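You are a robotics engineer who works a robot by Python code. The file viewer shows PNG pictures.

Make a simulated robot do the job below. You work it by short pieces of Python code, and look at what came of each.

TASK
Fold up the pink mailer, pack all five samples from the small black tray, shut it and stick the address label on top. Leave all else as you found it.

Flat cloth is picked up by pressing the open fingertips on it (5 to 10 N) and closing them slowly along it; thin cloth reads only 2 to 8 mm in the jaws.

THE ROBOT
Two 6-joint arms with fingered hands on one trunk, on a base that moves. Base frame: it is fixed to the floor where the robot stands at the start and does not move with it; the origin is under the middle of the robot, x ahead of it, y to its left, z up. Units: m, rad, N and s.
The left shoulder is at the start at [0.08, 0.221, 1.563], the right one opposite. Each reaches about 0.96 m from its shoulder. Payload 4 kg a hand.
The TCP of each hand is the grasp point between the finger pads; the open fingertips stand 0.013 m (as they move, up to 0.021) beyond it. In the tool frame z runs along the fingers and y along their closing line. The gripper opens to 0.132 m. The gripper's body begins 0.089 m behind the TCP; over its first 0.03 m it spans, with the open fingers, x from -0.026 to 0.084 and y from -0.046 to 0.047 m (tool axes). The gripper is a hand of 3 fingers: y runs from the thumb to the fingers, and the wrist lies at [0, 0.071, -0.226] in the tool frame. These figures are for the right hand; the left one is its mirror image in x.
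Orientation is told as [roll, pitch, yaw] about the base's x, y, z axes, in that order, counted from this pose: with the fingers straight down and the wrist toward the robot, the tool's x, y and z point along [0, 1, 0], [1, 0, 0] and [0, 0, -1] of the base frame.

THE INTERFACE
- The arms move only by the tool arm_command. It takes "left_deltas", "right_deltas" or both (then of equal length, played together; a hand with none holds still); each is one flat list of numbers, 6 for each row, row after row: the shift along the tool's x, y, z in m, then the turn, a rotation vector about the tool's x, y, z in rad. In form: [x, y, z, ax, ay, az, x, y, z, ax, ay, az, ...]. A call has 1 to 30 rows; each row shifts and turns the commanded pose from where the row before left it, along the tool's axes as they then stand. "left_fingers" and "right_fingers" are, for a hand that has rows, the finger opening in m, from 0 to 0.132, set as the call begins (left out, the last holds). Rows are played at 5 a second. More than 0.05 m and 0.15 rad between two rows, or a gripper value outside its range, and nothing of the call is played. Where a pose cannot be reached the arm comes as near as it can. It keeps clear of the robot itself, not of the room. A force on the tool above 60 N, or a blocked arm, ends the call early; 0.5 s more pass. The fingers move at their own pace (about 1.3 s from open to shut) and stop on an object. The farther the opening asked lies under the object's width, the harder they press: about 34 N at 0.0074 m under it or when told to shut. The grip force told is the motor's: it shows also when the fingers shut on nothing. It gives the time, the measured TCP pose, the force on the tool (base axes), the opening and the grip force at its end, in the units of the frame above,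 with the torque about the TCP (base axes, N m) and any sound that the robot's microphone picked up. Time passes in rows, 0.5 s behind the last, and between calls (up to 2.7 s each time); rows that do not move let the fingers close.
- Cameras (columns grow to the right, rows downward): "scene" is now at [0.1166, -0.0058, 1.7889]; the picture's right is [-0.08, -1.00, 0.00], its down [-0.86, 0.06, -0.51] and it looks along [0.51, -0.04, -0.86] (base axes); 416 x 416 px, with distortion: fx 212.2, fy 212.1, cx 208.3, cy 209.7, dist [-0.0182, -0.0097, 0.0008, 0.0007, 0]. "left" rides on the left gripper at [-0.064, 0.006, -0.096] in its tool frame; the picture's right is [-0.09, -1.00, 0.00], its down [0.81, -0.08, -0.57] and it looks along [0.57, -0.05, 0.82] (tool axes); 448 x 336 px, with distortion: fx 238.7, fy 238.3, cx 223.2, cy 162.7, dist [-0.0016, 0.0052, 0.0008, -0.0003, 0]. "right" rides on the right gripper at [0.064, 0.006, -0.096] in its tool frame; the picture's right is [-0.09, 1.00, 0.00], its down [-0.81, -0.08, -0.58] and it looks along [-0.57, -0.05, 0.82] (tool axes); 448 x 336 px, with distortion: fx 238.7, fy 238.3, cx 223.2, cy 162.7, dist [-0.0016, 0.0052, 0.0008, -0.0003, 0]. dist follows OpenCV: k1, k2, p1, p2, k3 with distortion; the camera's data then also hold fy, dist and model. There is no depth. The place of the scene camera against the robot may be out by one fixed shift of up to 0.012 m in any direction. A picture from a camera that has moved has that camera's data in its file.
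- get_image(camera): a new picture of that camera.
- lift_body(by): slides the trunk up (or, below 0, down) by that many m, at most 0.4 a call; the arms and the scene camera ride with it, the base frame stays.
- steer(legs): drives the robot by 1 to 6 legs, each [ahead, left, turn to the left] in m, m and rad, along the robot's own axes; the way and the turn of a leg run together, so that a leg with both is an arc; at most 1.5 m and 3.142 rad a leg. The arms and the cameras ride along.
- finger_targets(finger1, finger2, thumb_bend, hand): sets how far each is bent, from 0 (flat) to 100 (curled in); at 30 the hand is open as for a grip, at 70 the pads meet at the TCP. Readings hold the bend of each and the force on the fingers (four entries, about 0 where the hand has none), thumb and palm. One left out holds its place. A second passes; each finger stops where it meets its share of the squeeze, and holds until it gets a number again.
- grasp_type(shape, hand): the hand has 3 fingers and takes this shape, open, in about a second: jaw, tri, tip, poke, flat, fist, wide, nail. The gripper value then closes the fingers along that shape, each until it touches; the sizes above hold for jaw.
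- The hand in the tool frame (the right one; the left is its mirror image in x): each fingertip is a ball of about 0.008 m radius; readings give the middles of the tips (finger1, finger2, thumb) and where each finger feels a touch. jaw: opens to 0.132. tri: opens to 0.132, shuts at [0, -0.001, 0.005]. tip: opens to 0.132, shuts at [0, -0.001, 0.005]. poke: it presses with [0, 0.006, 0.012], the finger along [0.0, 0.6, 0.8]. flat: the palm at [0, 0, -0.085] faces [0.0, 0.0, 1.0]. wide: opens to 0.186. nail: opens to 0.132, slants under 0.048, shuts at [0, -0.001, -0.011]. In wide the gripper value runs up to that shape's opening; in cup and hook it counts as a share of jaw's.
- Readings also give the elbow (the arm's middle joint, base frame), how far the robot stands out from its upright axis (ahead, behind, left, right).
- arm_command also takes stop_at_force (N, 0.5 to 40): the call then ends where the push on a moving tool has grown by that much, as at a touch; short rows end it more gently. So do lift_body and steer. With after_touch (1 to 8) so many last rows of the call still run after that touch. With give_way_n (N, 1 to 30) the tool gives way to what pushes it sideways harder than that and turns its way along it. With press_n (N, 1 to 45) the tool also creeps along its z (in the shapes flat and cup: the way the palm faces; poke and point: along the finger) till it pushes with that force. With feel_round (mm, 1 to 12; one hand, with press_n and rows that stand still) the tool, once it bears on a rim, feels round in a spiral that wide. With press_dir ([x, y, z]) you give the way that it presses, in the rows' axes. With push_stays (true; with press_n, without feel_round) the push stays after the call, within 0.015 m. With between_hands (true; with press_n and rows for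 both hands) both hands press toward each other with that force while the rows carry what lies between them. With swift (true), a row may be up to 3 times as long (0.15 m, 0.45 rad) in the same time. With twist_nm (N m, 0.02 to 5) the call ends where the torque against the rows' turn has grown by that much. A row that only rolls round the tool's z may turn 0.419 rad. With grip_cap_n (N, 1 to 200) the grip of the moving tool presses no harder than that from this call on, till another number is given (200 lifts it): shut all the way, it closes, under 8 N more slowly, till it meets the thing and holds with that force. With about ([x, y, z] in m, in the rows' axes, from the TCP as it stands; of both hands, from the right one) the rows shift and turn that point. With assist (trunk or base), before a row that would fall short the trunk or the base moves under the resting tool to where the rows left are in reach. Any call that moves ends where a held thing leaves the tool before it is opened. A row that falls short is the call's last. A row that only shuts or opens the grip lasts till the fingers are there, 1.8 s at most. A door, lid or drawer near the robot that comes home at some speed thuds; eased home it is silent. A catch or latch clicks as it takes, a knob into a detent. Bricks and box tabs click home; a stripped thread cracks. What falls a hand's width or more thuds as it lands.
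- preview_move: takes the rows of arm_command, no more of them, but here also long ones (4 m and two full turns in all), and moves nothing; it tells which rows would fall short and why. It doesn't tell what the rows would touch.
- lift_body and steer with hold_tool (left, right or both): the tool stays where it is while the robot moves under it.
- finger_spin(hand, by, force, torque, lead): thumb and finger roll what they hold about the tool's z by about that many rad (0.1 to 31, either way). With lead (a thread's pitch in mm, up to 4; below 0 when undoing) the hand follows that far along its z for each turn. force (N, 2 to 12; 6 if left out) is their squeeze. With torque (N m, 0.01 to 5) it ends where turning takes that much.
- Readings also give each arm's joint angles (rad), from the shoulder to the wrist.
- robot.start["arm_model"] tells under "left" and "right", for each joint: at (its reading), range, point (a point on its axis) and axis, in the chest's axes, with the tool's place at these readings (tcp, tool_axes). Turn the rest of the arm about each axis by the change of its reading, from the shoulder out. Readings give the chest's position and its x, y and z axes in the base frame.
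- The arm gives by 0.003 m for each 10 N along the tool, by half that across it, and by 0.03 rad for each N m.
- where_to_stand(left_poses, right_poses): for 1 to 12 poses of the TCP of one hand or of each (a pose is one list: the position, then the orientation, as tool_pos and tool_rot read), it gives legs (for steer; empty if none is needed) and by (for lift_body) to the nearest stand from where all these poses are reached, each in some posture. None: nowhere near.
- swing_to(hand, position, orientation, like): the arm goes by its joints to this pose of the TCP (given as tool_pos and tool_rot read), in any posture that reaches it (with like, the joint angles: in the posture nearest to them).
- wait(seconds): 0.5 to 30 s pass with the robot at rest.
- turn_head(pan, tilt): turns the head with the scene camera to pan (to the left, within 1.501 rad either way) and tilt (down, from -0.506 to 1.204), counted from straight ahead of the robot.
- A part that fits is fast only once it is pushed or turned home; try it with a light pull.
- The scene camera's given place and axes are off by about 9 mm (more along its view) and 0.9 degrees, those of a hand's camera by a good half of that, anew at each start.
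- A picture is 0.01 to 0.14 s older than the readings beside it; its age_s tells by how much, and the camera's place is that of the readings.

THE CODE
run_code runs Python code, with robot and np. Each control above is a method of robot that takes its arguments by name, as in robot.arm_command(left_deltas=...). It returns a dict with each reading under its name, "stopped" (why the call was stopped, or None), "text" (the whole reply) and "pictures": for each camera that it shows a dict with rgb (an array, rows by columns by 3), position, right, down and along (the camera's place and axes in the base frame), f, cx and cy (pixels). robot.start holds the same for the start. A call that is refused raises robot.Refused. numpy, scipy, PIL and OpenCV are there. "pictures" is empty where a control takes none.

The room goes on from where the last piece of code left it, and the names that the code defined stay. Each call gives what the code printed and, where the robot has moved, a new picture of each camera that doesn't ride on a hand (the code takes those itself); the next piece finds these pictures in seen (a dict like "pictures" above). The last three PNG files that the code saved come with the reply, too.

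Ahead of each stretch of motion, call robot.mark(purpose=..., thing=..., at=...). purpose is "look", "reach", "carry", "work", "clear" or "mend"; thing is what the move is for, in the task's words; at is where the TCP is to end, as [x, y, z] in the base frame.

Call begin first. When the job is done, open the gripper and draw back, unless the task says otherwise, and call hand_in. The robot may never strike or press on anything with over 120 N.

Request:
begin()

```text
The code runs in /workdir/runs/start0.
t: 0.0
left_tool_pos: [0.5688, 0.3995, 0.9508]
left_tool_rot: [0.0, 0.001, 0.001]
left_contact_force: [-0.4, -0.6, 0.4]
left_wrist_torque: [-0.01, 0.01, -0.01]
left_opening: 0.1318
left_grip_force: 0.0
left_shape: jaw
left_bend: [30.0, 30.0, 30.0]
left_finger forces: [0.0, 0.0, 0.0, 0.0, 0.1, 0.0]
left_fingertips: [[-0.0117, 0.0746, 0.0042], [0.0129, 0.0745, 0.0059], [-0.0001, -0.0752, 0.0045]]
left_joint angles: [0.311, 0.653, 0.0, 0.705, -0.22, -2.021, -0.339]
left_elbow: [0.3248, 0.2993, 1.2874]
right_tool_pos: [0.5912, -0.3378, 0.9509]
right_tool_rot: [0.0, 0.002, 0.002]
right_contact_force: [-0.4, 0.3, -0.9]
right_wrist_torque: [0.02, 0.0, 0.03]
right_opening: 0.1318
right_grip_force: 0.0
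right_shape: jaw
right_bend: [30.0, 30.0, 30.0]
right_finger forces: [0.0, 0.1, 0.0, 0.0, 0.1, 0.1]
right_fingertips: [[0.0123, 0.0739, 0.0053], [-0.0116, 0.0743, 0.005], [0.0008, -0.0746, 0.0041]]
right_joint angles: [0.201, 0.679, 0.0, 0.661, -0.141, -2.023, -0.216]
right_elbow: [0.3408, -0.2715, 1.2943]
trunk travel left (down, up): [-0.815, 0.025]
robot x, y, heading: [-0.0024, 0.0035, -0.004]
stands out: [0.722, 0.29, 0.449, 0.384]
chest position: [0.0054, -0.0003, 1.562]
chest axes: [[1.0, 0.0, -0.0035], [0.0, 1.0, -0.0002], [0.0035, 0.0002, 1.0]]
head pan, tilt: [-0.075, 1.028]
at 0 s; pictures: scene
```

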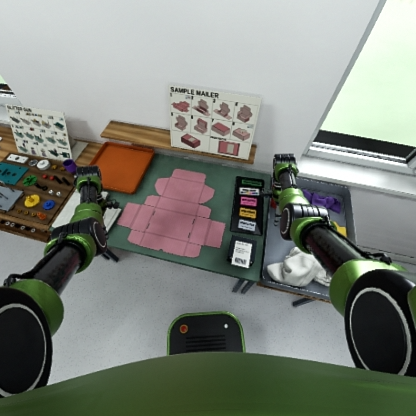

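```python
import numpy as np, cv2, json
from PIL import Image
print(robot.start.keys())
for k,v in robot.start.items():
    if k not in('pictures','text'): print(k, v)
P={}
for c in ['scene','left','right']:
    r=robot.get_image(camera=c)
    P[c]=r['pictures'][c]
    print(c,{k:v for k,v in P[c].items() if k!='rgb'})
def up(img,s=3,box=None,name='a.png'):
    if box: img=img[box[1]:box[3],box[0]:box[2]]
    Image.fromarray(cv2.resize(img,None,fx=s,fy=s,interpolation=cv2.INTER_CUBIC)).save(name)
up(P['scene']['rgb'],6,(100,70,290,290),'a.png')
up(P['left']['rgb'],2,None,'b.png')
up(P['right']['rgb'],2,None,'c.png')
```

```text
dict_keys(['stopped', 'text', 't', 'left_tool_pos', 'left_tool_rot', 'left_contact_force', 'left_wrist_torque', 'left_opening', 'left_grip_force', 'left_shape', 'left_bend', 'left_finger forces', 'left_fingertips', 'left_joint angles', 'left_elbow', 'right_tool_pos', 'right_tool_rot', 'right_contact_force', 'right_wrist_torque', 'right_opening', 'right_grip_force', 'right_shape', 'right_bend', 'right_finger forces', 'right_fingertips', 'right_joint angles', 'right_elbow', 'trunk travel left (down, up)', 'robot x, y, heading', 'stands out', 'chest position', 'chest axes', 'head pan, tilt', 'pictures', 'arm_model'])
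stopped None
t 0.0
left_tool_pos [0.5688, 0.3995, 0.9508]
left_tool_rot [0.0, 0.001, 0.001]
left_contact_force [-0.4, -0.6, 0.4]
left_wrist_torque [-0.01, 0.01, -0.01]
left_opening 0.1318
left_grip_force 0.0
left_shape jaw
left_bend [30.0, 30.0, 30.0]
left_finger forces [0.0, 0.0, 0.0, 0.0, 0.1, 0.0]
left_fingertips [[-0.0117, 0.0746, 0.0042], [0.0129, 0.0745, 0.0059], [-0.0001, -0.0752, 0.0045]]
left_joint angles [0.311, 0.653, 0.0, 0.705, -0.22, -2.021, -0.339]
left_elbow [0.3248, 0.2993, 1.2874]
right_tool_pos [0.5912, -0.3378, 0.9509]
right_tool_rot [0.0, 0.002, 0.002]
right_contact_force [-0.4, 0.3, -0.9]
right_wrist_torque [0.02, 0.0, 0.03]
right_opening 0.1318
right_grip_force 0.0
right_shape jaw
right_bend [30.0, 30.0, 30.0]
right_finger forces [0.0, 0.1, 0.0, 0.0, 0.1, 0.1]
right_fingertips [[0.0123, 0.0739, 0.0053], [-0.0116, 0.0743, 0.005], [0.0008, -0.0746, 0.0041]]
right_joint angles [0.201, 0.679, 0.0, 0.661, -0.141, -2.023, -0.216]
right_elbow [0.3408, -0.2715, 1.2943]
trunk travel left (down, up) [-0.815, 0.025]
robot x, y, heading [-0.0024, 0.0035, -0.004]
stands out [0.722, 0.29, 0.449, 0.384]
chest position [0.0054, -0.0003, 1.562]
chest axes [[1.0, 0.0, -0.0035], [0.0, 1.0, -0.0002], [0.0035, 0.0002, 1.0]]
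head pan, tilt [-0.075, 1.028]
arm_model {'left': {'at': [0.31015, 0.65363, 0.0, 0.70459, -0.21904, -2.02109, -0.3379], 'range': [[-1.8675, 1.8675], [-1.15192, 2.16421], [0.0, 0.0], [0.03491, 2.56563], [-2.86234, 2.86234], [-2.00713, 2.00713], [-3.00197, 3.00197]], 'point': [[0.0742, 0.2206, 0.104], [0.0746, 0.2206, 0.0004], [0.14, 0.2415, -0.0886], [0.3214, 0.2994, -0.2733], [0.4158, 0.3296, -0.3332], [0.6325, 0.399, -0.3815], [0.5878, 0.399, -0.4353]], 'axis': [[-0.0035, -0.0002, 1.0], [0.3052, -0.9523, 0.0009], [0.0, 0.0, 0.0], [0.3052, -0.9523, 0.0009], [-0.9316, -0.2983, 0.2076], [0.255, -0.9435, -0.2117], [0.6388, -0.0001, 0.7694]], 'slides': [False, False, False, False, False, False, False], 'tcp': [0.563, 0.399, -0.6074], 'tool_axes': [[0.0001, 1.0, 0.0], [1.0, -0.0001, 0.0053], [0.0053, 0.0, -1.0]]}, 'right': {'at': [0.20019, 0.67841, 0.0, 0.662, -0.14207, -2.02231, -0.21677], 'range': [[-1.8675, 1.8675], [-1.15192, 2.16421], [0.0, 0.0], [0.03491, 2.56563], [-2.86234, 2.86234], [-2.00713, 2.00713], [-3.00197, 3.00197]], 'point': [[0.0742, -0.2211, 0.104], [0.0746, -0.2211, 0.0004], [0.1441, -0.2351, -0.087], [0.3351, -0.2737, -0.2669], [0.4312, -0.2932, -0.3285], [0.6533, -0.3382, -0.3808], [0.6086, -0.3382, -0.4347]], 'axis': [[0.0035, 0.0002, -1.0], [-0.1989, -0.98, -0.0009], [0.0, 0.0, 0.0], [-0.1989, -0.98, -0.0009], [0.9549, -0.1936, -0.2251], [-0.1657, -0.9766, 0.1371], [-0.6384, 0.0002, -0.7697]], 'slides': [False, False, False, False, False, False, False], 'tcp': [0.5839, -0.3382, -0.6068], 'tool_axes': [[0.0001, 1.0, 0.0002], [1.0, -0.0001, 0.0057], [0.0057, 0.0002, -1.0]]}}
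scene {'position': array([ 0.1166, -0.0058,  1.7889]), 'right': array([-7.510e-02, -9.972e-01,  4.000e-04]), 'down': array([-0.8559,  0.0643, -0.5131]), 'along': array([ 0.5116, -0.0389, -0.8583]), 'f': 212.2, 'cx': 208.3, 'cy': 209.7, 'fy': 212.1, 'dist': array([-0.0182, -0.0097,  0.0008,  0.0007,  0.    ]), 'model': 'radial', 'age_s': 0.024}
left {'position': array([0.5773, 0.3352, 1.0483]), 'right': array([-9.957e-01, -9.250e-02,  6.000e-04]), 'down': array([-0.0753,  0.8139,  0.5762]), 'along': array([-0.0537,  0.5736, -0.8174]), 'f': 238.7, 'cx': 223.2, 'cy': 162.7, 'fy': 238.3, 'dist': array([-0.0016,  0.0052,  0.0008, -0.0003,  0.    ]), 'model': 'radial', 'age_s': 0.043}
right {'position': array([ 0.5966, -0.2737,  1.0482]), 'right': array([ 0.9957, -0.0933, -0.0015]), 'down': array([-0.0754, -0.814 ,  0.576 ]), 'along': array([-0.0549, -0.5733, -0.8174]), 'f': 238.7, 'cx': 223.2, 'cy': 162.7, 'fy': 238.3, 'dist': array([-0.0016,  0.0052,  0.0008, -0.0003,  0.    ]), 'model': 'radial', 'age_s': 0.04}
at 0 s; pictures: a.png, b.png, c.png
```

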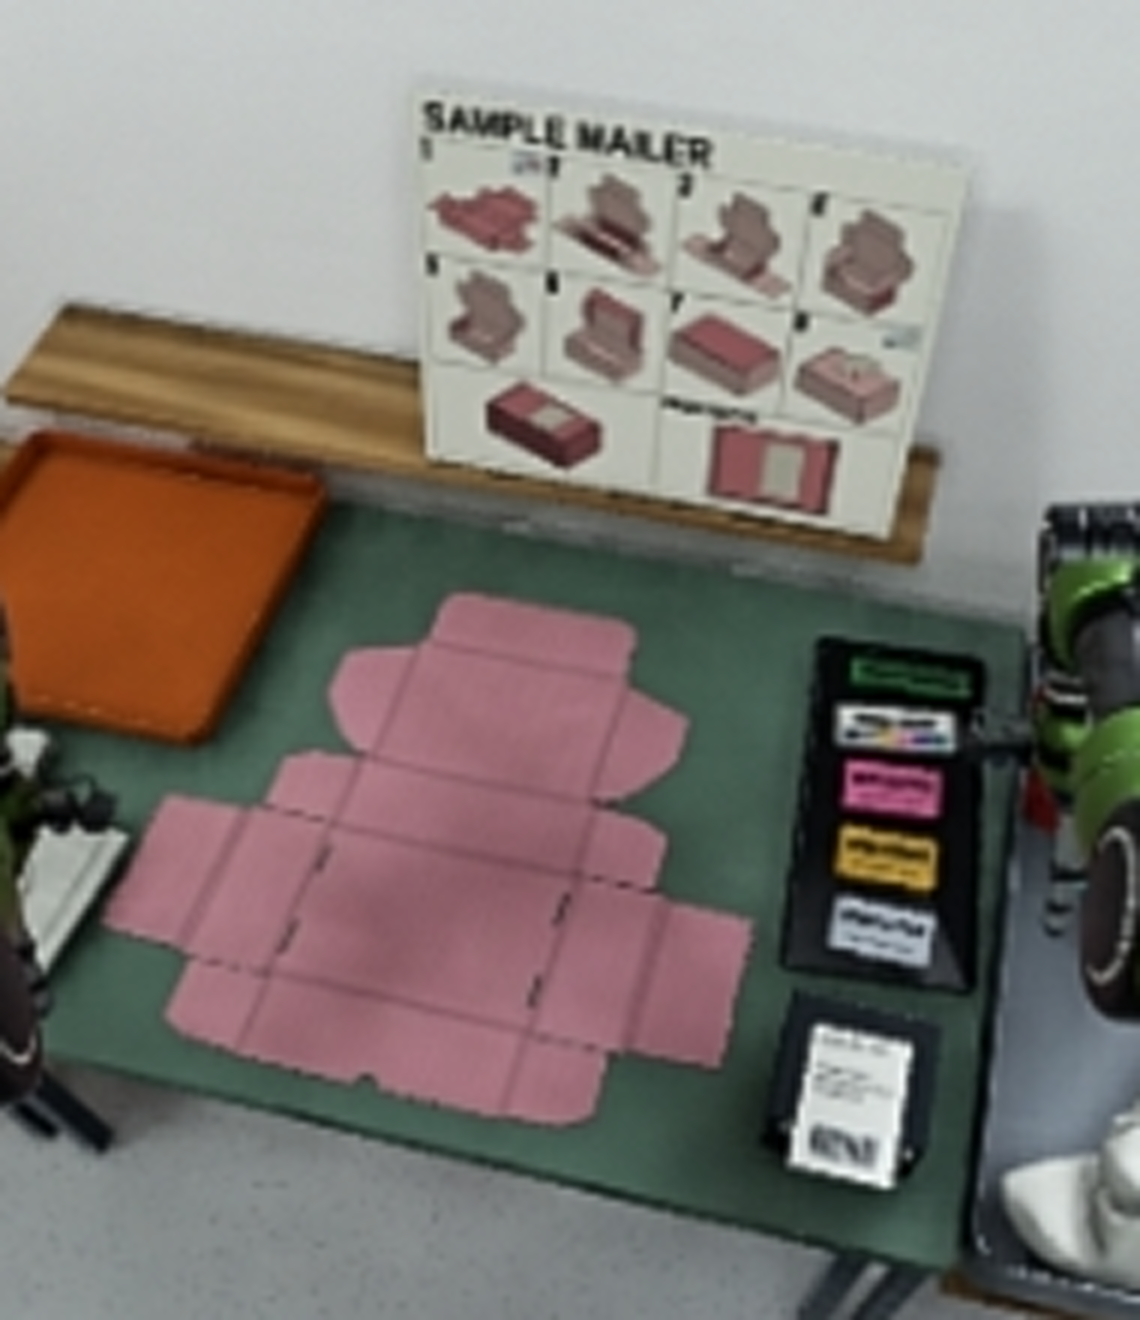

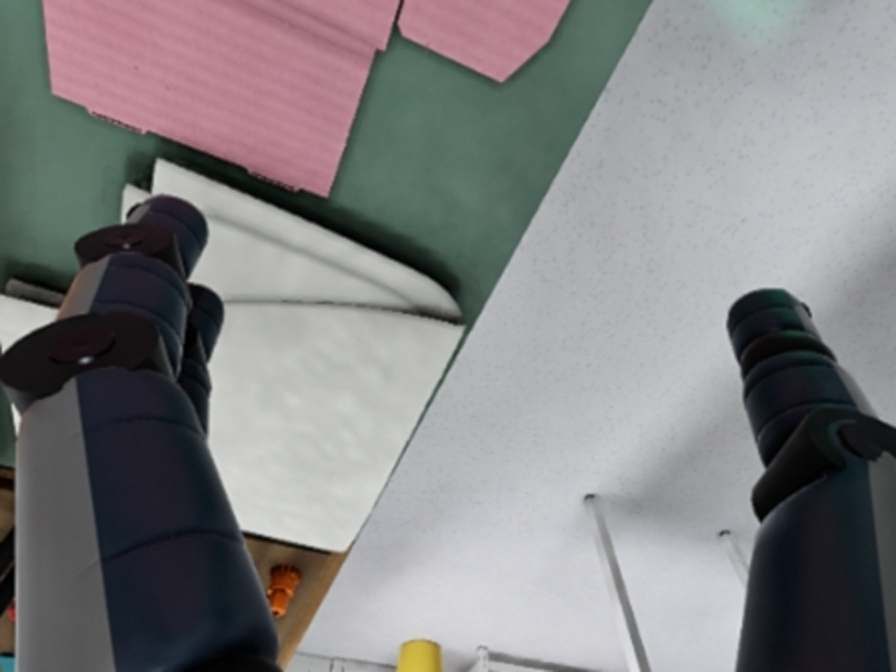

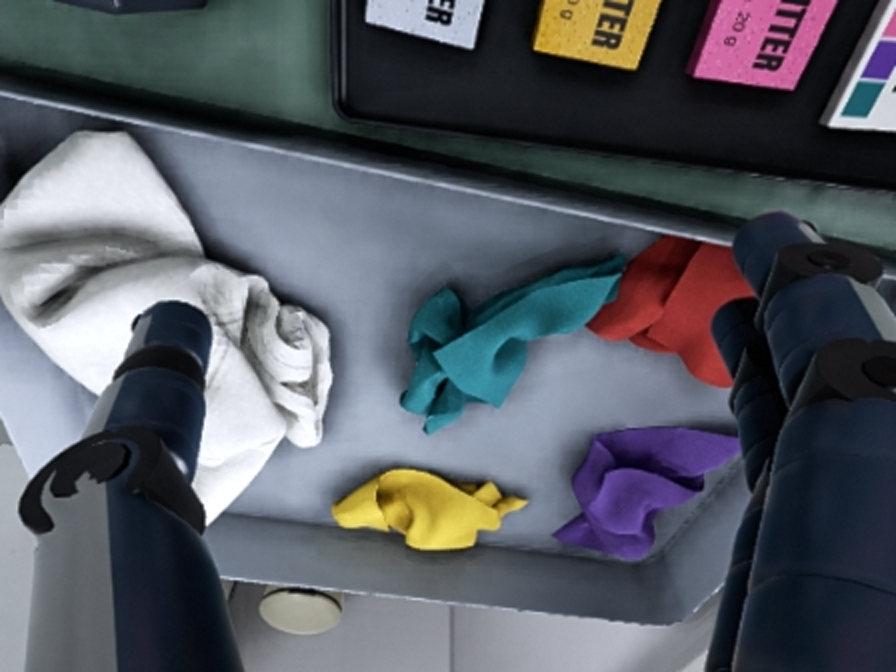

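```python
def upl(img,s,box,name):
    im=img[box[1]:box[3],box[0]:box[2]]
    Image.fromarray(cv2.resize(im,None,fx=s,fy=s,interpolation=cv2.INTER_LANCZOS4)).save(name)
upl(P['scene']['rgb'],12,(165,80,266,165),'a.png')
upl(P['scene']['rgb'],3,(0,0,416,416),'b.png')
upl(P['scene']['rgb'],9,(112,160,268,275),'c.png')
def ray(p,u,v):
    K=np.array([[p['f'],0,p['cx']],[0,p.get('fy',p['f']),p['cy']],[0,0,1]])
    x,y=cv2.undistortPoints(np.array([[[u,v]]],float),K,np.array(p['dist'],float))[0,0]
    d=np.array(p['along'])+x*np.array(p['right'])+y*np.array(p['down'])
    return np.array(p['position']),d/np.linalg.norm(d)
def onz(p,u,v,z):
    o,d=ray(p,u,v); return o+d*(z-o[2])/d[2]
def proj(p,X):
    X=np.atleast_2d(np.array(X,float))
    R=np.array([p['right'],p['down'],p['along']])
    Y=(X-p['position'])@R.T
    K=np.array([[p['f'],0,p['cx']],[0,p.get('fy',p['f']),p['cy']],[0,0,1]])
    return cv2.projectPoints(Y,np.zeros(3),np.zeros(3),K,np.array(p['dist'],float))[0][:,0]
def tri(*obs):
    A=np.zeros((3,3));b=np.zeros(3);rs=[]
    for p,u,v in obs:
        o,d=ray(p,u,v);M=np.eye(3)-np.outer(d,d);A+=M;b+=M@o;rs.append((o,M))
    X=np.linalg.solve(A,b)
    return X,[float(np.linalg.norm(M@(X-o))) for o,M in rs]
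S=P['scene'];L=P['left'];Rr=P['right']
sc=lambda x,y:((x+.5)/6-.5+100,(y+.5)/6-.5+70)
h=lambda x,y:((x+.5)/2-.5,(y+.5)/2-.5)
print(tri((S,*sc(103,920)),(L,*h(328,196))))
print(tri((S,*sc(168,796)),(L,*h(52,94))))
print(tri((S,*sc(166,1020)),(L,*h(502,82))))
print(tri((S,*sc(975,992)),(Rr,*h(335,118))))
```

```text
(array([0.61242556, 0.39603811, 0.88912347]), [0.000323222186442195, 0.00032322218644216])
(array([0.80805009, 0.40812176, 0.75142355]), [0.011070714031752343, 0.011070714031752076])
(array([0.5517242 , 0.36276996, 0.82160723]), [0.0023135762200251846, 0.0023135762200251907])
(array([ 0.53759296, -0.31596831,  0.79776962]), [0.0036603397502081, 0.0036603397502080887])
at 0 s; pictures: a.png, b.png, c.png
```

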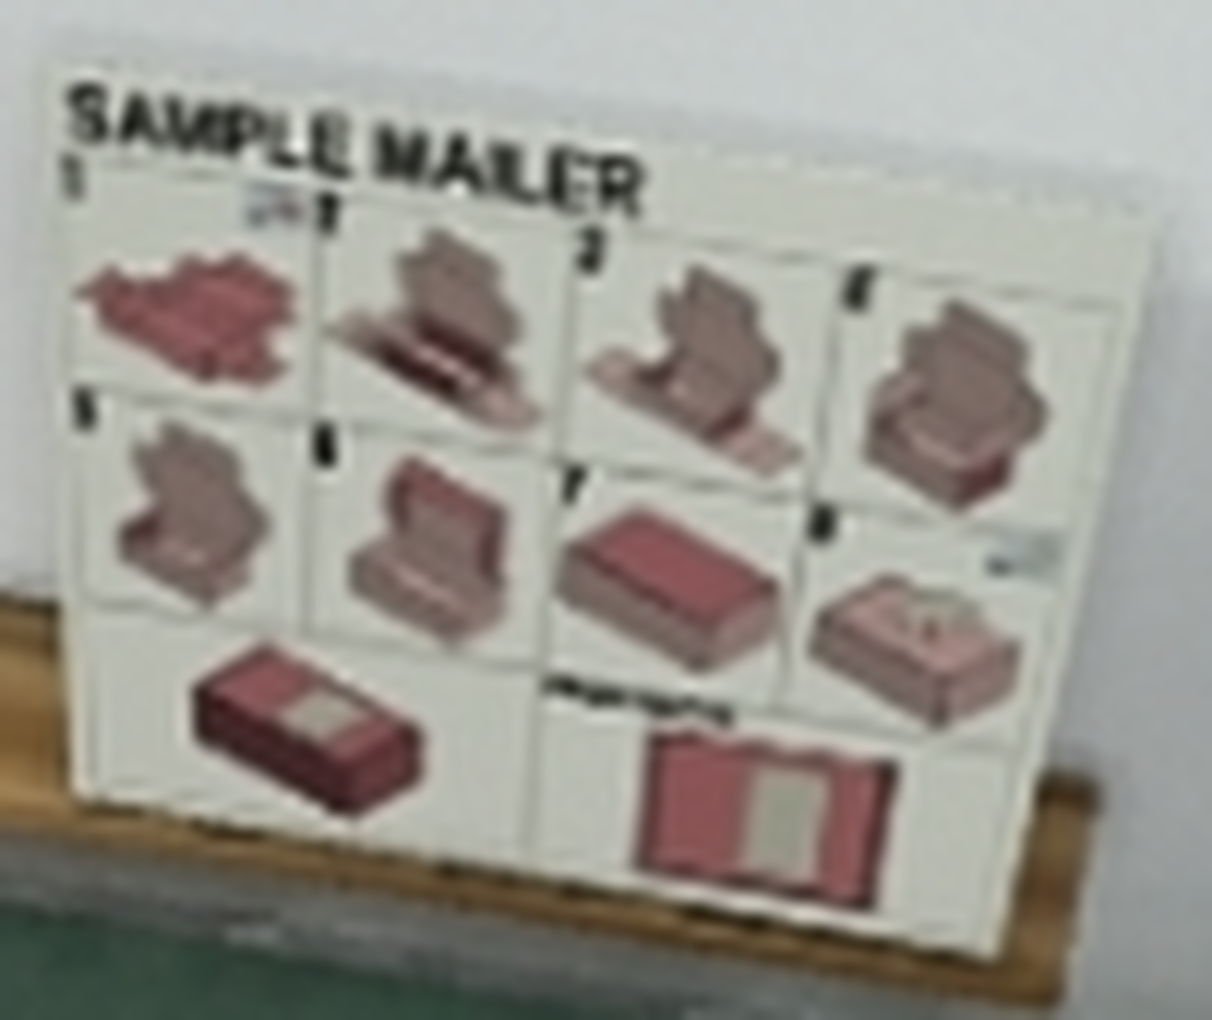

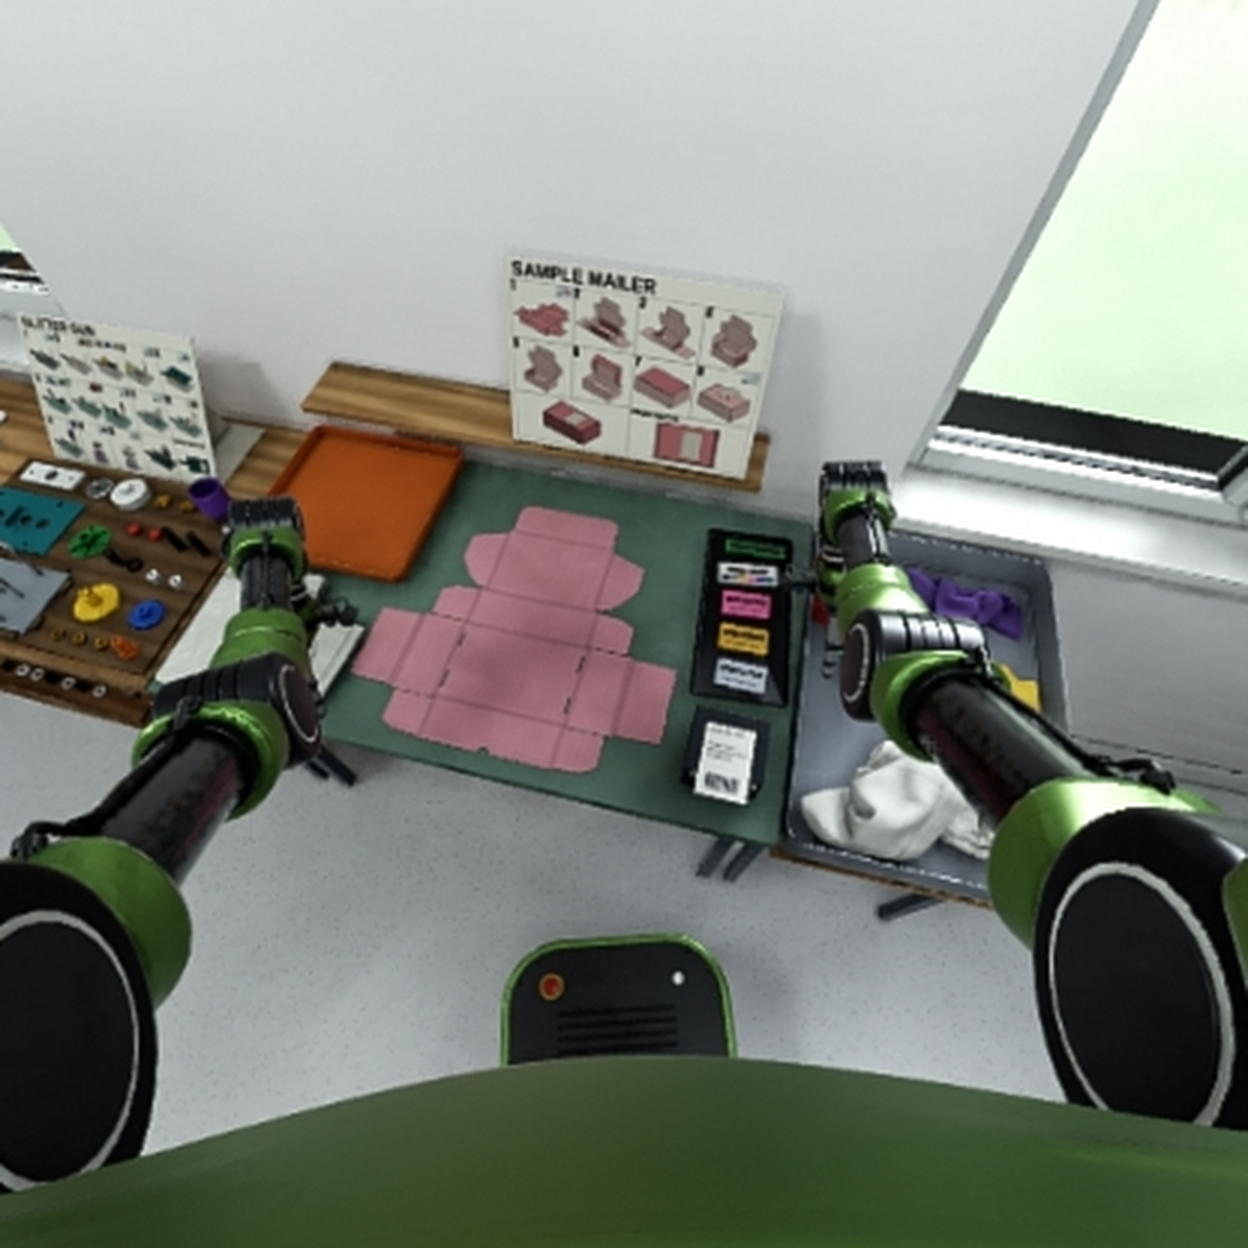

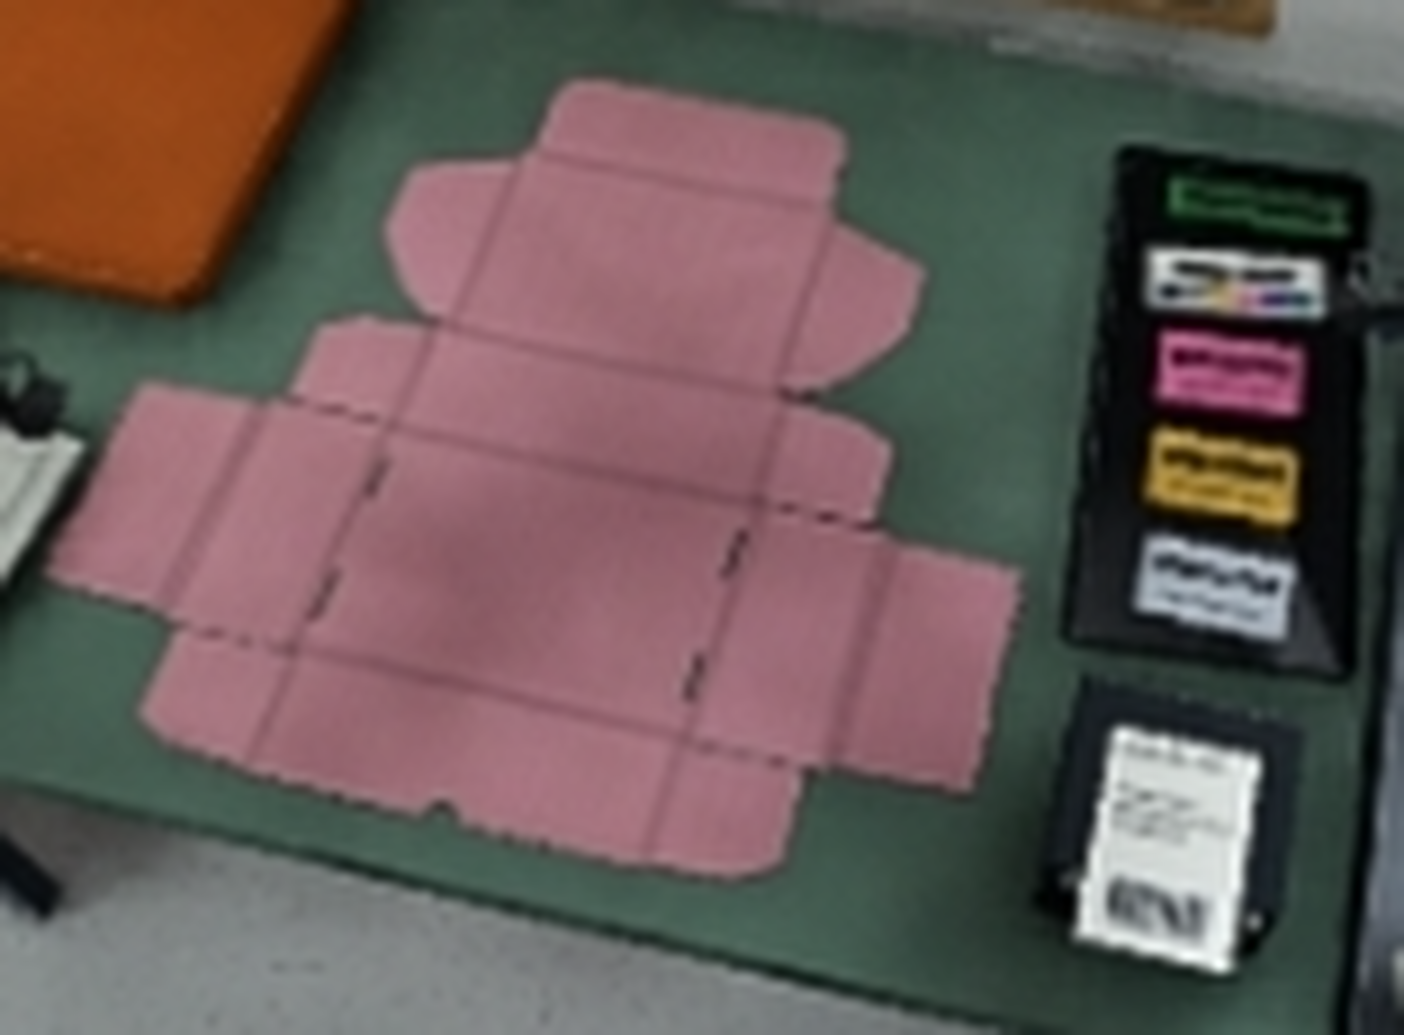

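```python
def rect(p,z,x0,x1,y0,y1,res=0.001,grid=0.05):
    xs=np.arange(x1,x0,-res);ys=np.arange(y1,y0,-res)
    X,Y=np.meshgrid(xs,ys,indexing='ij')
    pts=np.stack([X.ravel(),Y.ravel(),np.full(X.size,z)],1)
    uv=projf(p,pts).astype(np.float32).reshape(X.shape+(2,))
    im=cv2.remap(p['rgb'],uv[...,0],uv[...,1],cv2.INTER_CUBIC)
    if grid:
        for x in np.arange(np.ceil(x0/grid)*grid,x1,grid):
            r=int(round((x1-x)/res));cv2.line(im,(0,r),(12,r),(255,255,0),1);cv2.putText(im,'%.2f'%x,(14,r+4),0,.4,(255,255,0),1)
        for y in np.arange(np.ceil(y0/grid)*grid,y1,grid):
            c=int(round((y1-y)/res));cv2.line(im,(c,0),(c,12),(255,255,0),1);cv2.putText(im,'%.2f'%y,(c-15,24),0,.4,(255,255,0),1)
    return im
def projf(p,X):
    R=np.array([p['right'],p['down'],p['along']])
    Y=(np.atleast_2d(X)-p['position'])@R.T
    bad=Y[:,2]<0.01
    x=Y[:,0]/np.maximum(Y[:,2],.01);y=Y[:,1]/np.maximum(Y[:,2],.01)
    k1,k2,p1,p2,k3=p['dist'];r2=x*x+y*y
    bad|=r2>3
    f=1+k1*r2+k2*r2*r2
    xd=x*f+2*p1*x*y+p2*(r2+2*x*x);yd=y*f+p1*(r2+2*y*y)+2*p2*x*y
    uv=np.stack([xd*p['f']+p['cx'],yd*p['fy']+p['cy']],1);uv[bad]=-1000
    return uv
for z in [0.76,0.78,0.79,0.80,0.82]:
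    print(z)
    for a,b in [((103,920),(328,196)),((168,796),(52,94)),((166,1020),(502,82))]:
        print('  ',onz(S,*sc(*a),z).round(4),onz(L,*h(*b),z).round(4))
    print('  ',onz(S,*sc(975,992),z+.01).round(4),onz(Rr,*h(335,118),z+.01).round(4))
Image.fromarray(rect(S,0.79,0.3,1.15,-0.45,0.6,0.0008)).save('a.png')
```

```text
0.76
   [0.6836 0.4533 0.76  ] [0.6409 0.446  0.76  ]
   [0.8152 0.41   0.76  ] [0.7884 0.402  0.76  ]
   [0.5802 0.3839 0.76  ] [0.5436 0.373  0.76  ]
   [ 0.5497 -0.3208  0.77  ] [ 0.5301 -0.3247  0.77  ]
0.78
   [0.6726 0.4444 0.78  ] [0.6364 0.4383 0.78  ]
   [0.8016 0.4019 0.78  ] [0.7738 0.3973 0.78  ]
   [0.5712 0.3763 0.78  ] [0.5459 0.3704 0.78  ]
   [ 0.5412 -0.3146  0.79  ] [ 0.5349 -0.321   0.79  ]
0.79
   [0.667  0.4399 0.79  ] [0.6342 0.4345 0.79  ]
   [0.7948 0.3979 0.79  ] [0.7665 0.395  0.79  ]
   [0.5667 0.3725 0.79  ] [0.5471 0.3691 0.79  ]
   [ 0.537  -0.3115  0.8   ] [ 0.5373 -0.3192  0.8   ]
0.8
   [0.6615 0.4355 0.8   ] [0.632  0.4306 0.8   ]
   [0.788  0.3938 0.8   ] [0.7591 0.3927 0.8   ]
   [0.5622 0.3687 0.8   ] [0.5482 0.3677 0.8   ]
   [ 0.5327 -0.3084  0.81  ] [ 0.5397 -0.3174  0.81  ]
0.82
   [0.6505 0.4265 0.82  ] [0.6276 0.4229 0.82  ]
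   [0.7745 0.3857 0.82  ] [0.7445 0.3881 0.82  ]
   [0.5532 0.3611 0.82  ] [0.5506 0.3651 0.82  ]
   [ 0.5242 -0.3022  0.83  ] [ 0.5444 -0.3137  0.83  ]
at 0 s; pictures: a.png
```

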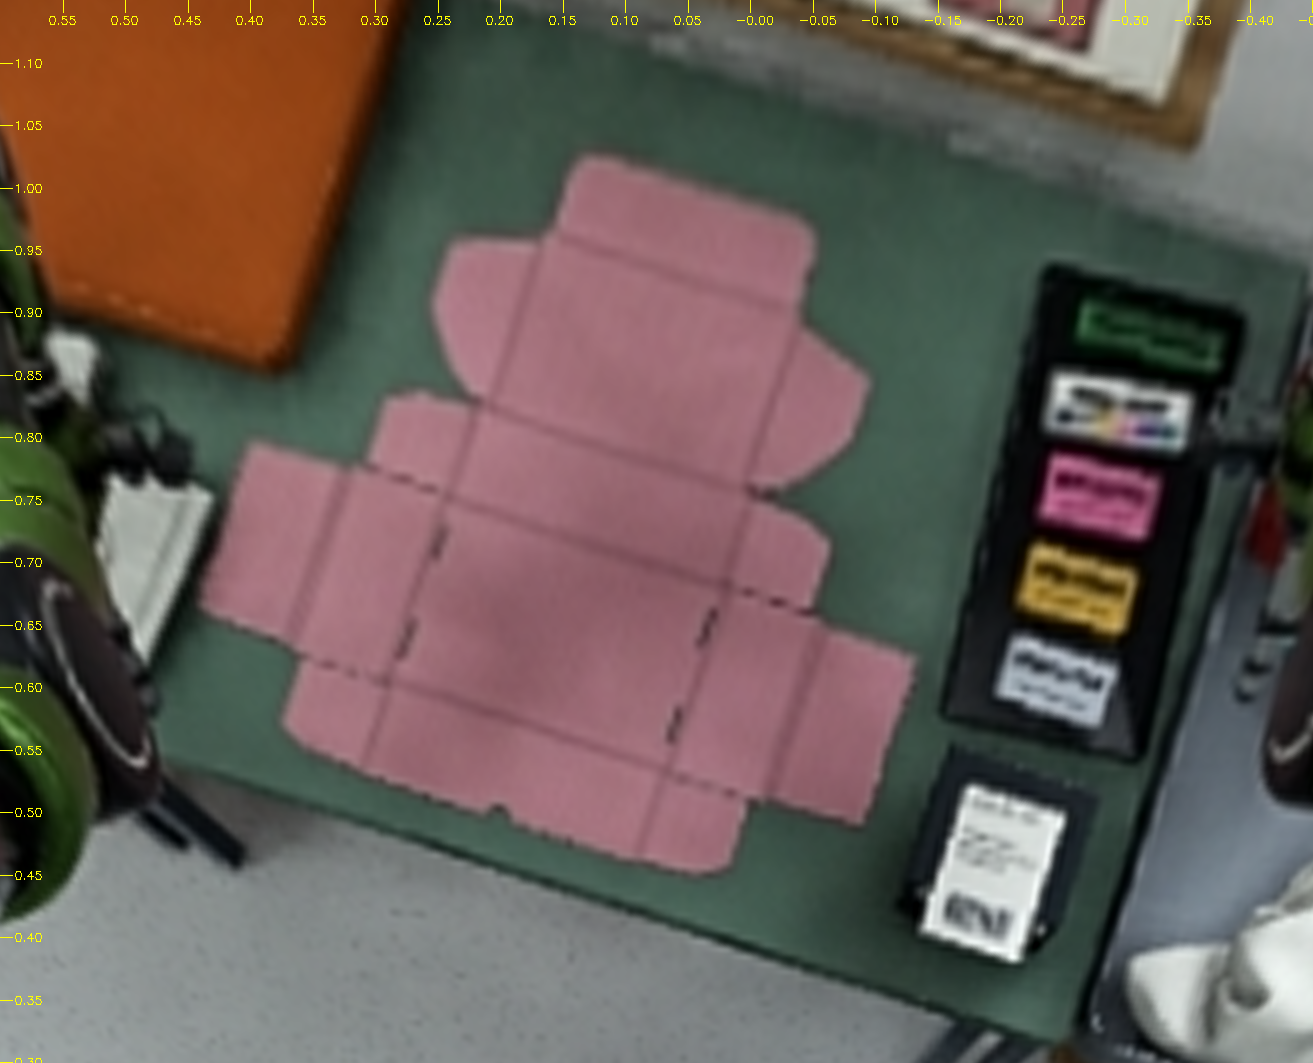

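```python
Image.fromarray(rect(L,0.795,0.45,0.85,0.25,0.6,0.0004)).save('a.png')
upl(L['rgb'],5,(0,0,330,130),'b.png')
Image.fromarray(rect(Rr,0.80,0.35,0.9,-0.45,-0.15,0.0005)).save('c.png')
from scipy.spatial.transform import Rotation as Rot
from scipy.optimize import least_squares
AM=robot.start['arm_model']
R0=np.array([[0,1,0],[1,0,0],[0,0,-1.]]).T
def rpy2R(rpy): return Rot.from_euler('xyz',rpy).as_matrix()@R0
def R2rpy(R): return Rot.from_matrix(R@R0.T).as_euler('xyz')
def rod(a,t):
    a=np.asarray(a,float);K=np.array([[0,-a[2],a[1]],[a[2],0,-a[0]],[-a[1],a[0],0]])
    return np.eye(3)+np.sin(t)*K+(1-np.cos(t))*K@K
def fk(hand,q,pts=False):
    m=AM[hand];R=np.eye(3);t=np.zeros(3);out=[]
    for i in range(7):
        p=np.array(m['point'][i]);out.append(R@p+t)
        if i==2: continue
        a=np.array(m['axis'][i]);a=a/np.linalg.norm(a)
        Ri=rod(a,q[i]-m['at'][i]);t=t+R@(p-Ri@p);R=R@Ri
    pos=R@np.array(m['tcp'])+t;Rt=R@np.array(m['tool_axes']).T
    return (pos,Rt,out) if pts else (pos,Rt)
for hnd in ['left','right']:
    m=AM[hnd];q=np.zeros(7);p,R,o=fk(hnd,q,True);print(hnd,p.round(3),R.round(3),np.round(o,3))
```

```text
left [ 0.169  0.221 -0.934] [[ 0.     0.764  0.645]
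 [ 1.    -0.     0.   ]
 [ 0.     0.645 -0.764]] [[ 0.074  0.221  0.104]
 [ 0.075  0.221  0.   ]
 [ 0.075  0.221 -0.112]
 [ 0.114  0.221 -0.374]
 [ 0.076  0.221 -0.484]
 [ 0.077  0.221 -0.717]
 [ 0.077  0.221 -0.786]]
right [ 0.169 -0.221 -0.935] [[-0.     0.764  0.645]
 [ 1.    -0.     0.   ]
 [ 0.     0.645 -0.764]] [[ 0.074 -0.221  0.104]
 [ 0.075 -0.221  0.   ]
 [ 0.075 -0.221 -0.112]
 [ 0.114 -0.221 -0.374]
 [ 0.076 -0.221 -0.484]
 [ 0.077 -0.221 -0.717]
 [ 0.077 -0.221 -0.787]]
at 0 s; pictures: a.png, b.png, c.png
```

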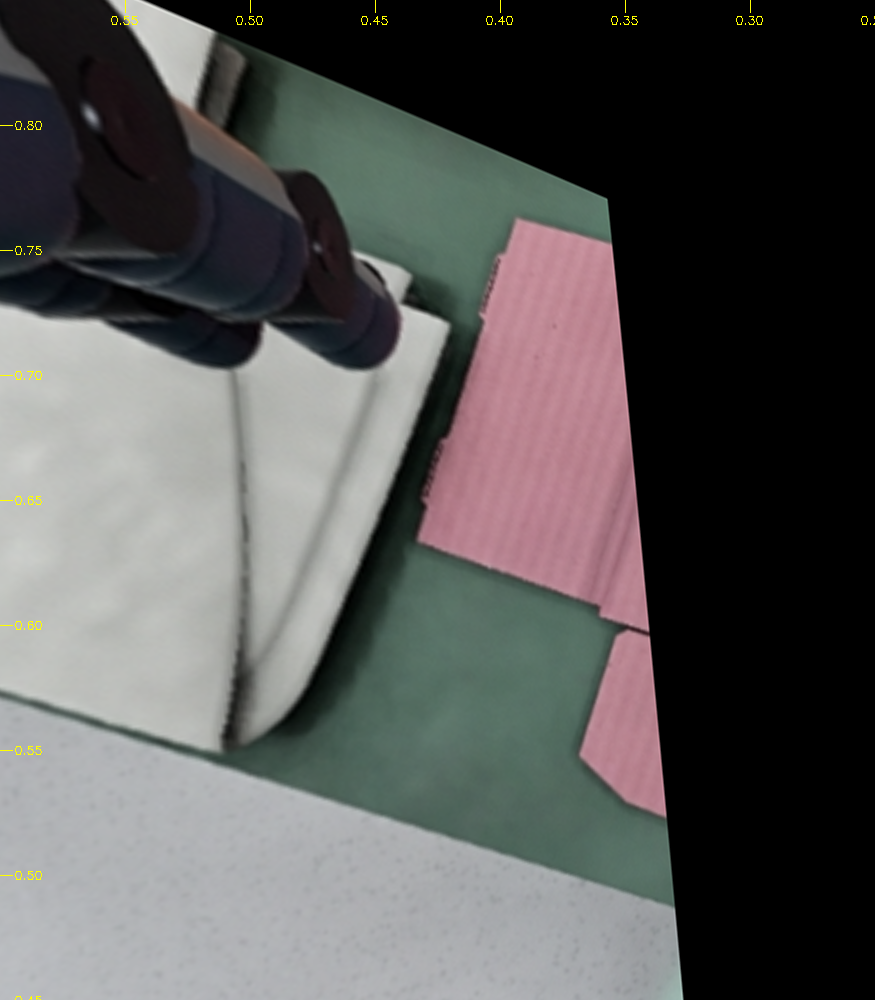

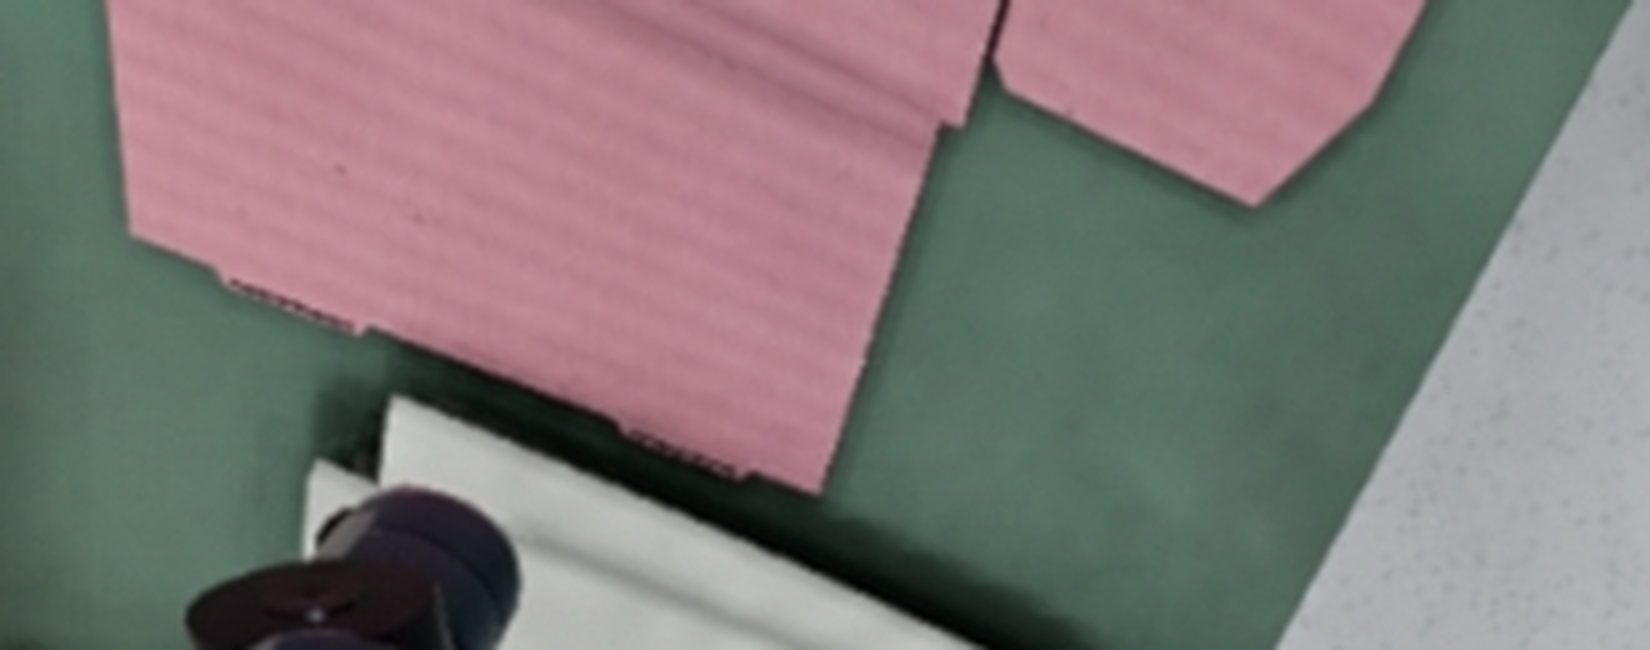

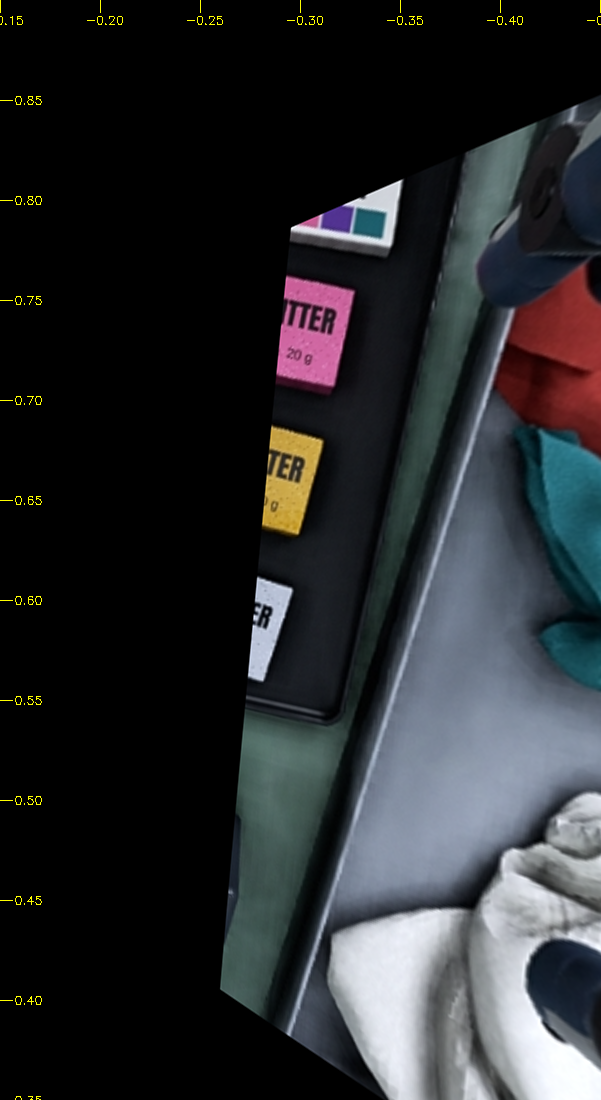

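```python
def mkarm(hand):
    p,R,o=fk(hand,np.zeros(7),True)
    o=np.array(o);W=o[5].copy()
    m=AM[hand]
    # axes at zero
    ax=[];Rr_=np.eye(3)
    for i in range(7):
        if i==2: ax.append(np.zeros(3));continue
        a=np.array(m['axis'][i]);a/=np.linalg.norm(a);ax.append(Rr_@a);Rr_=Rr_@rod(a,-m['at'][i])
    return dict(p=p,R=R,o=o,ax=np.array(ax),wt=R.T@(W-p),rng=np.array(m['range']))
ARM={k:mkarm(k) for k in['left','right']}
for k in ARM: print(k,ARM[k]['ax'].round(3),ARM[k]['wt'].round(4))
def ik(hand,pos,R):
    """pos,R in chest frame -> list of solutions (all wrist branches), None if out of reach"""
    A=ARM[hand];o=A['o'];ax=A['ax']
    W=pos+R@A['wt'];d=W-o[1]
    yaw=np.arctan2(d[1],d[0]);q1=yaw*np.sign(ax[0][2])
    r=np.hypot(d[0],d[1]);z=d[2]
    u=(o[3]-o[1])[[0,2]];f=(o[5]-o[3])[[0,2]]
    l1=np.linalg.norm(u);l2=np.linalg.norm(f);a1=np.arctan2(u[0],-u[1]);a2=np.arctan2(f[0],-f[1])
    D=np.hypot(r,z);c=(D*D-l1*l1-l2*l2)/(2*l1*l2)
    if abs(c)>1: return []
    e=np.arccos(c);th=np.arctan2(r,-z)-np.arctan2(l2*np.sin(e),l1+l2*np.cos(e))
    q2=th-a1;q4=e-(a2-a1)
    Ra=rod(ax[0],q1)@rod(ax[1],q2)@rod(ax[3],q4)
    M=Ra.T@R@A['R'].T
    s5=np.sign(ax[4][2]);s6=np.sign(ax[5][1]);s7=np.sign(ax[6][2])
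    a,b,c=Rot.from_matrix(M).as_euler('ZYZ')
    w=lambda x:(x+np.pi)%(2*np.pi)-np.pi
    return [np.array([q1,q2,0,q4,s5*w(a+k*np.pi),s6*b*(1-2*k),s7*w(c+k*np.pi)]) for k in(0,1)]
def margin(hand,q):
    g=ARM[hand]['rng'];m=np.minimum(q-g[:,0],g[:,1]-q);m[2]=9;return m.min()
import warnings;warnings.filterwarnings('ignore')
for k in ARM:
    print(np.round(ik(k,np.array(AM[k]['tcp']),np.array(AM[k]['tool_axes']).T),3))
def ori(zdir,ydir):
    z=np.array(zdir,float);z/=np.linalg.norm(z);y=np.array(ydir,float);y-=z*(y@z);y/=np.linalg.norm(y)
    return np.stack([np.cross(y,z),y,z],1)
for d in [0.45,0.52,0.6]:
  for ch in [1.56,1.45,1.35,1.25]:
    print('d',d,'chest',ch)
    for (X,Y,Z) in [(-0.16,0,0),(0,0,0),(0,0.2,0),(0.15,0.15,0),(0.0,0.1,0.2)]:
        row=[]
        for yaw in [0,45,90,135,180,-135,-90,-45]:
            s=ik('left',np.array([X+d,Y,0.8+Z-ch]),rpy2R([0,0,np.radians(yaw)]))
            row.append('%5.2f'%max([margin('left',q) for q in s]) if s else '  -- ')
        print('   ',(X,Y,Z),' '.join(row))
```

```text
left [[-0.003 -0.     1.   ]
 [-0.    -1.    -0.   ]
 [ 0.     0.     0.   ]
 [-0.    -1.    -0.   ]
 [-0.004 -0.     1.   ]
 [-0.    -1.    -0.   ]
 [-0.003 -0.     1.   ]] [-0.      0.0707 -0.2255]
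right [[ 0.003  0.    -1.   ]
 [-0.    -1.    -0.   ]
 [ 0.     0.     0.   ]
 [-0.    -1.    -0.   ]
 [ 0.003  0.    -1.   ]
 [-0.    -1.    -0.   ]
 [ 0.003  0.    -1.   ]] [ 1.000e-04  7.070e-02 -2.256e-01]
[[ 0.309  0.654  0.     0.705 -0.219 -2.021 -0.337]
 [ 0.309  0.654  0.     0.705  2.922  2.021  2.805]]
[[ 0.2    0.678  0.     0.662 -0.143 -2.022 -0.216]
 [ 0.2    0.678  0.     0.662  2.999  2.022  2.925]]
d 0.45 chest 1.56
    (-0.16, 0, 0)  0.25  0.59  0.94 -0.11  0.88  0.57  0.24  0.13
    (0, 0, 0)   --   0.60  0.93  0.43  0.89  0.83  0.42   -- 
    (0, 0.2, 0)  0.23  0.33  0.65  1.10 -0.01  1.08  0.60  0.31
    (0.15, 0.15, 0)   --    --    --   0.41  0.25   --    --    -- 
    (0.0, 0.1, 0.2) -0.40 -0.11  0.35  0.46  0.27  0.45 -0.02 -0.37
d 0.45 chest 1.45
    (-0.16, 0, 0) -0.07  0.33  0.74 -0.12  0.74  0.31 -0.08 -0.23
    (0, 0, 0) -0.04  0.25  0.72  0.26  0.64  0.54  0.12 -0.09
    (0, 0.2, 0) -0.18 -0.02  0.38  0.88 -0.05  0.82  0.31 -0.06
    (0.15, 0.15, 0)   --   0.33  0.59  0.80  0.08  0.88  0.46   -- 
    (0.0, 0.1, 0.2) -0.69 -0.34  0.11  0.34  0.18  0.20 -0.25 -0.64
d 0.45 chest 1.35
    (-0.16, 0, 0) -0.32  0.11  0.45 -0.12  0.45  0.09 -0.33 -0.52
    (0, 0, 0) -0.33  0.02  0.49  0.18  0.50  0.32 -0.12 -0.40
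    (0, 0.2, 0) -0.48 -0.27  0.16  0.60 -0.07  0.58  0.09 -0.32
    (0.15, 0.15, 0) -0.21 -0.04  0.34  0.64  0.03  0.63  0.20 -0.13
    (0.0, 0.1, 0.2) -0.91 -0.50 -0.10  0.19  0.10 -0.03 -0.41 -0.83
d 0.45 chest 1.25
    (-0.16, 0, 0) -0.55 -0.11  0.21 -0.12  0.21 -0.13 -0.57 -0.81
    (0, 0, 0) -0.57 -0.18  0.26  0.12  0.39  0.11 -0.33 -0.66
    (0, 0.2, 0) -0.76 -0.49 -0.05  0.37 -0.08  0.32 -0.12 -0.54
    (0.15, 0.15, 0) -0.51 -0.27  0.14  0.51  0.00  0.41 -0.01 -0.38
    (0.0, 0.1, 0.2) -0.94 -0.58 -0.28 -0.11 -0.10 -0.23 -0.51 -0.87
d 0.52 chest 1.56
    (-0.16, 0, 0)  0.27  0.55  1.03  0.17  1.05  0.68  0.33  0.20
    (0, 0, 0)   --    --   0.49  0.62  0.77  0.36   --    -- 
    (0, 0.2, 0)   --    --   0.69  0.97 -0.03  0.94  0.64   -- 
    (0.15, 0.15, 0)   --    --    --    --    --    --    --    -- 
    (0.0, 0.1, 0.2) -0.33 -0.07  0.37  0.50  0.20  0.52  0.06 -0.27
d 0.52 chest 1.45
    (-0.16, 0, 0) -0.09  0.27  0.77  0.07  0.81  0.42  0.00 -0.19
    (0, 0, 0)  0.10  0.31  0.73  0.37  0.55  0.65  0.25  0.09
    (0, 0.2, 0) -0.09  0.06  0.43  0.88 -0.07  0.85  0.37  0.03
    (0.15, 0.15, 0)   --    --    --   0.75  0.07  0.64   --    -- 
    (0.0, 0.1, 0.2) -0.62 -0.30  0.13  0.38  0.13  0.27 -0.16 -0.54
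d 0.52 chest 1.35
    (-0.16, 0, 0) -0.35  0.04  0.53  0.03  0.55  0.20 -0.25 -0.49
    (0, 0, 0) -0.25  0.05  0.49  0.27  0.42  0.41 -0.02 -0.28
    (0, 0.2, 0) -0.40 -0.21  0.20  0.66 -0.08  0.61  0.15 -0.25
    (0.15, 0.15, 0)   --    --   0.46  0.69  0.02  0.74  0.35   -- 
    (0.0, 0.1, 0.2) -0.84 -0.46 -0.06  0.24  0.07  0.06 -0.33 -0.74
d 0.52 chest 1.25
    (-0.16, 0, 0) -0.59 -0.17  0.28 -0.01  0.32 -0.02 -0.46 -0.76
    (0, 0, 0) -0.51 -0.15  0.28  0.19  0.33  0.20 -0.22 -0.55
    (0, 0.2, 0) -0.67 -0.43 -0.00  0.41 -0.09  0.37 -0.05 -0.47
    (0.15, 0.15, 0) -0.25 -0.11  0.24  0.56 -0.01  0.51  0.12 -0.18
    (0.0, 0.1, 0.2) -0.98 -0.56 -0.22 -0.01  0.01 -0.13 -0.44 -0.84
d 0.6 chest 1.56
    (-0.16, 0, 0)   --   0.59  0.97  0.41  0.91  0.81  0.51   -- 
    (0, 0, 0)   --    --    --    --    --    --    --    -- 
    (0, 0.2, 0)   --    --    --   0.41 -0.02  0.32   --    -- 
    (0.15, 0.15, 0)   --    --    --    --    --    --    --    -- 
    (0.0, 0.1, 0.2) -0.14  0.04  0.43  0.56  0.16  0.62  0.19 -0.09
d 0.6 chest 1.45
    (-0.16, 0, 0) -0.05  0.25  0.72  0.24  0.66  0.53  0.11 -0.11
    (0, 0, 0)   --    --   0.75  0.49  0.50  0.74   --    -- 
    (0, 0.2, 0)   --   0.30  0.53  0.91 -0.08  0.93  0.49  0.30
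    (0.15, 0.15, 0)   --    --    --    --    --    --    --    -- 
    (0.0, 0.1, 0.2) -0.47 -0.21  0.20  0.43  0.10  0.37 -0.04 -0.39
d 0.6 chest 1.35
    (-0.16, 0, 0) -0.34  0.02  0.49  0.17  0.52  0.30 -0.14 -0.41
    (0, 0, 0) -0.00  0.16  0.55  0.36  0.37  0.54  0.16 -0.00
    (0, 0.2, 0) -0.23 -0.08  0.28  0.72 -0.09  0.68  0.24 -0.11
    (0.15, 0.15, 0)   --    --    --   0.60  0.02  0.43   --    -- 
    (0.0, 0.1, 0.2) -0.70 -0.38  0.02  0.33  0.05  0.17 -0.21 -0.60
d 0.6 chest 1.25
    (-0.16, 0, 0) -0.58 -0.18  0.26  0.11  0.40  0.09 -0.35 -0.67
    (0, 0, 0) -0.35 -0.07  0.33  0.27  0.28  0.33 -0.08 -0.36
    (0, 0.2, 0) -0.52 -0.32  0.08  0.48 -0.10  0.44  0.04 -0.35
    (0.15, 0.15, 0)   --    --   0.47  0.65 -0.01  0.69   --    -- 
    (0.0, 0.1, 0.2) -0.88 -0.50 -0.13  0.11  0.01 -0.00 -0.33 -0.74
at 0 s; pictures: none, as the robot has not moved
```

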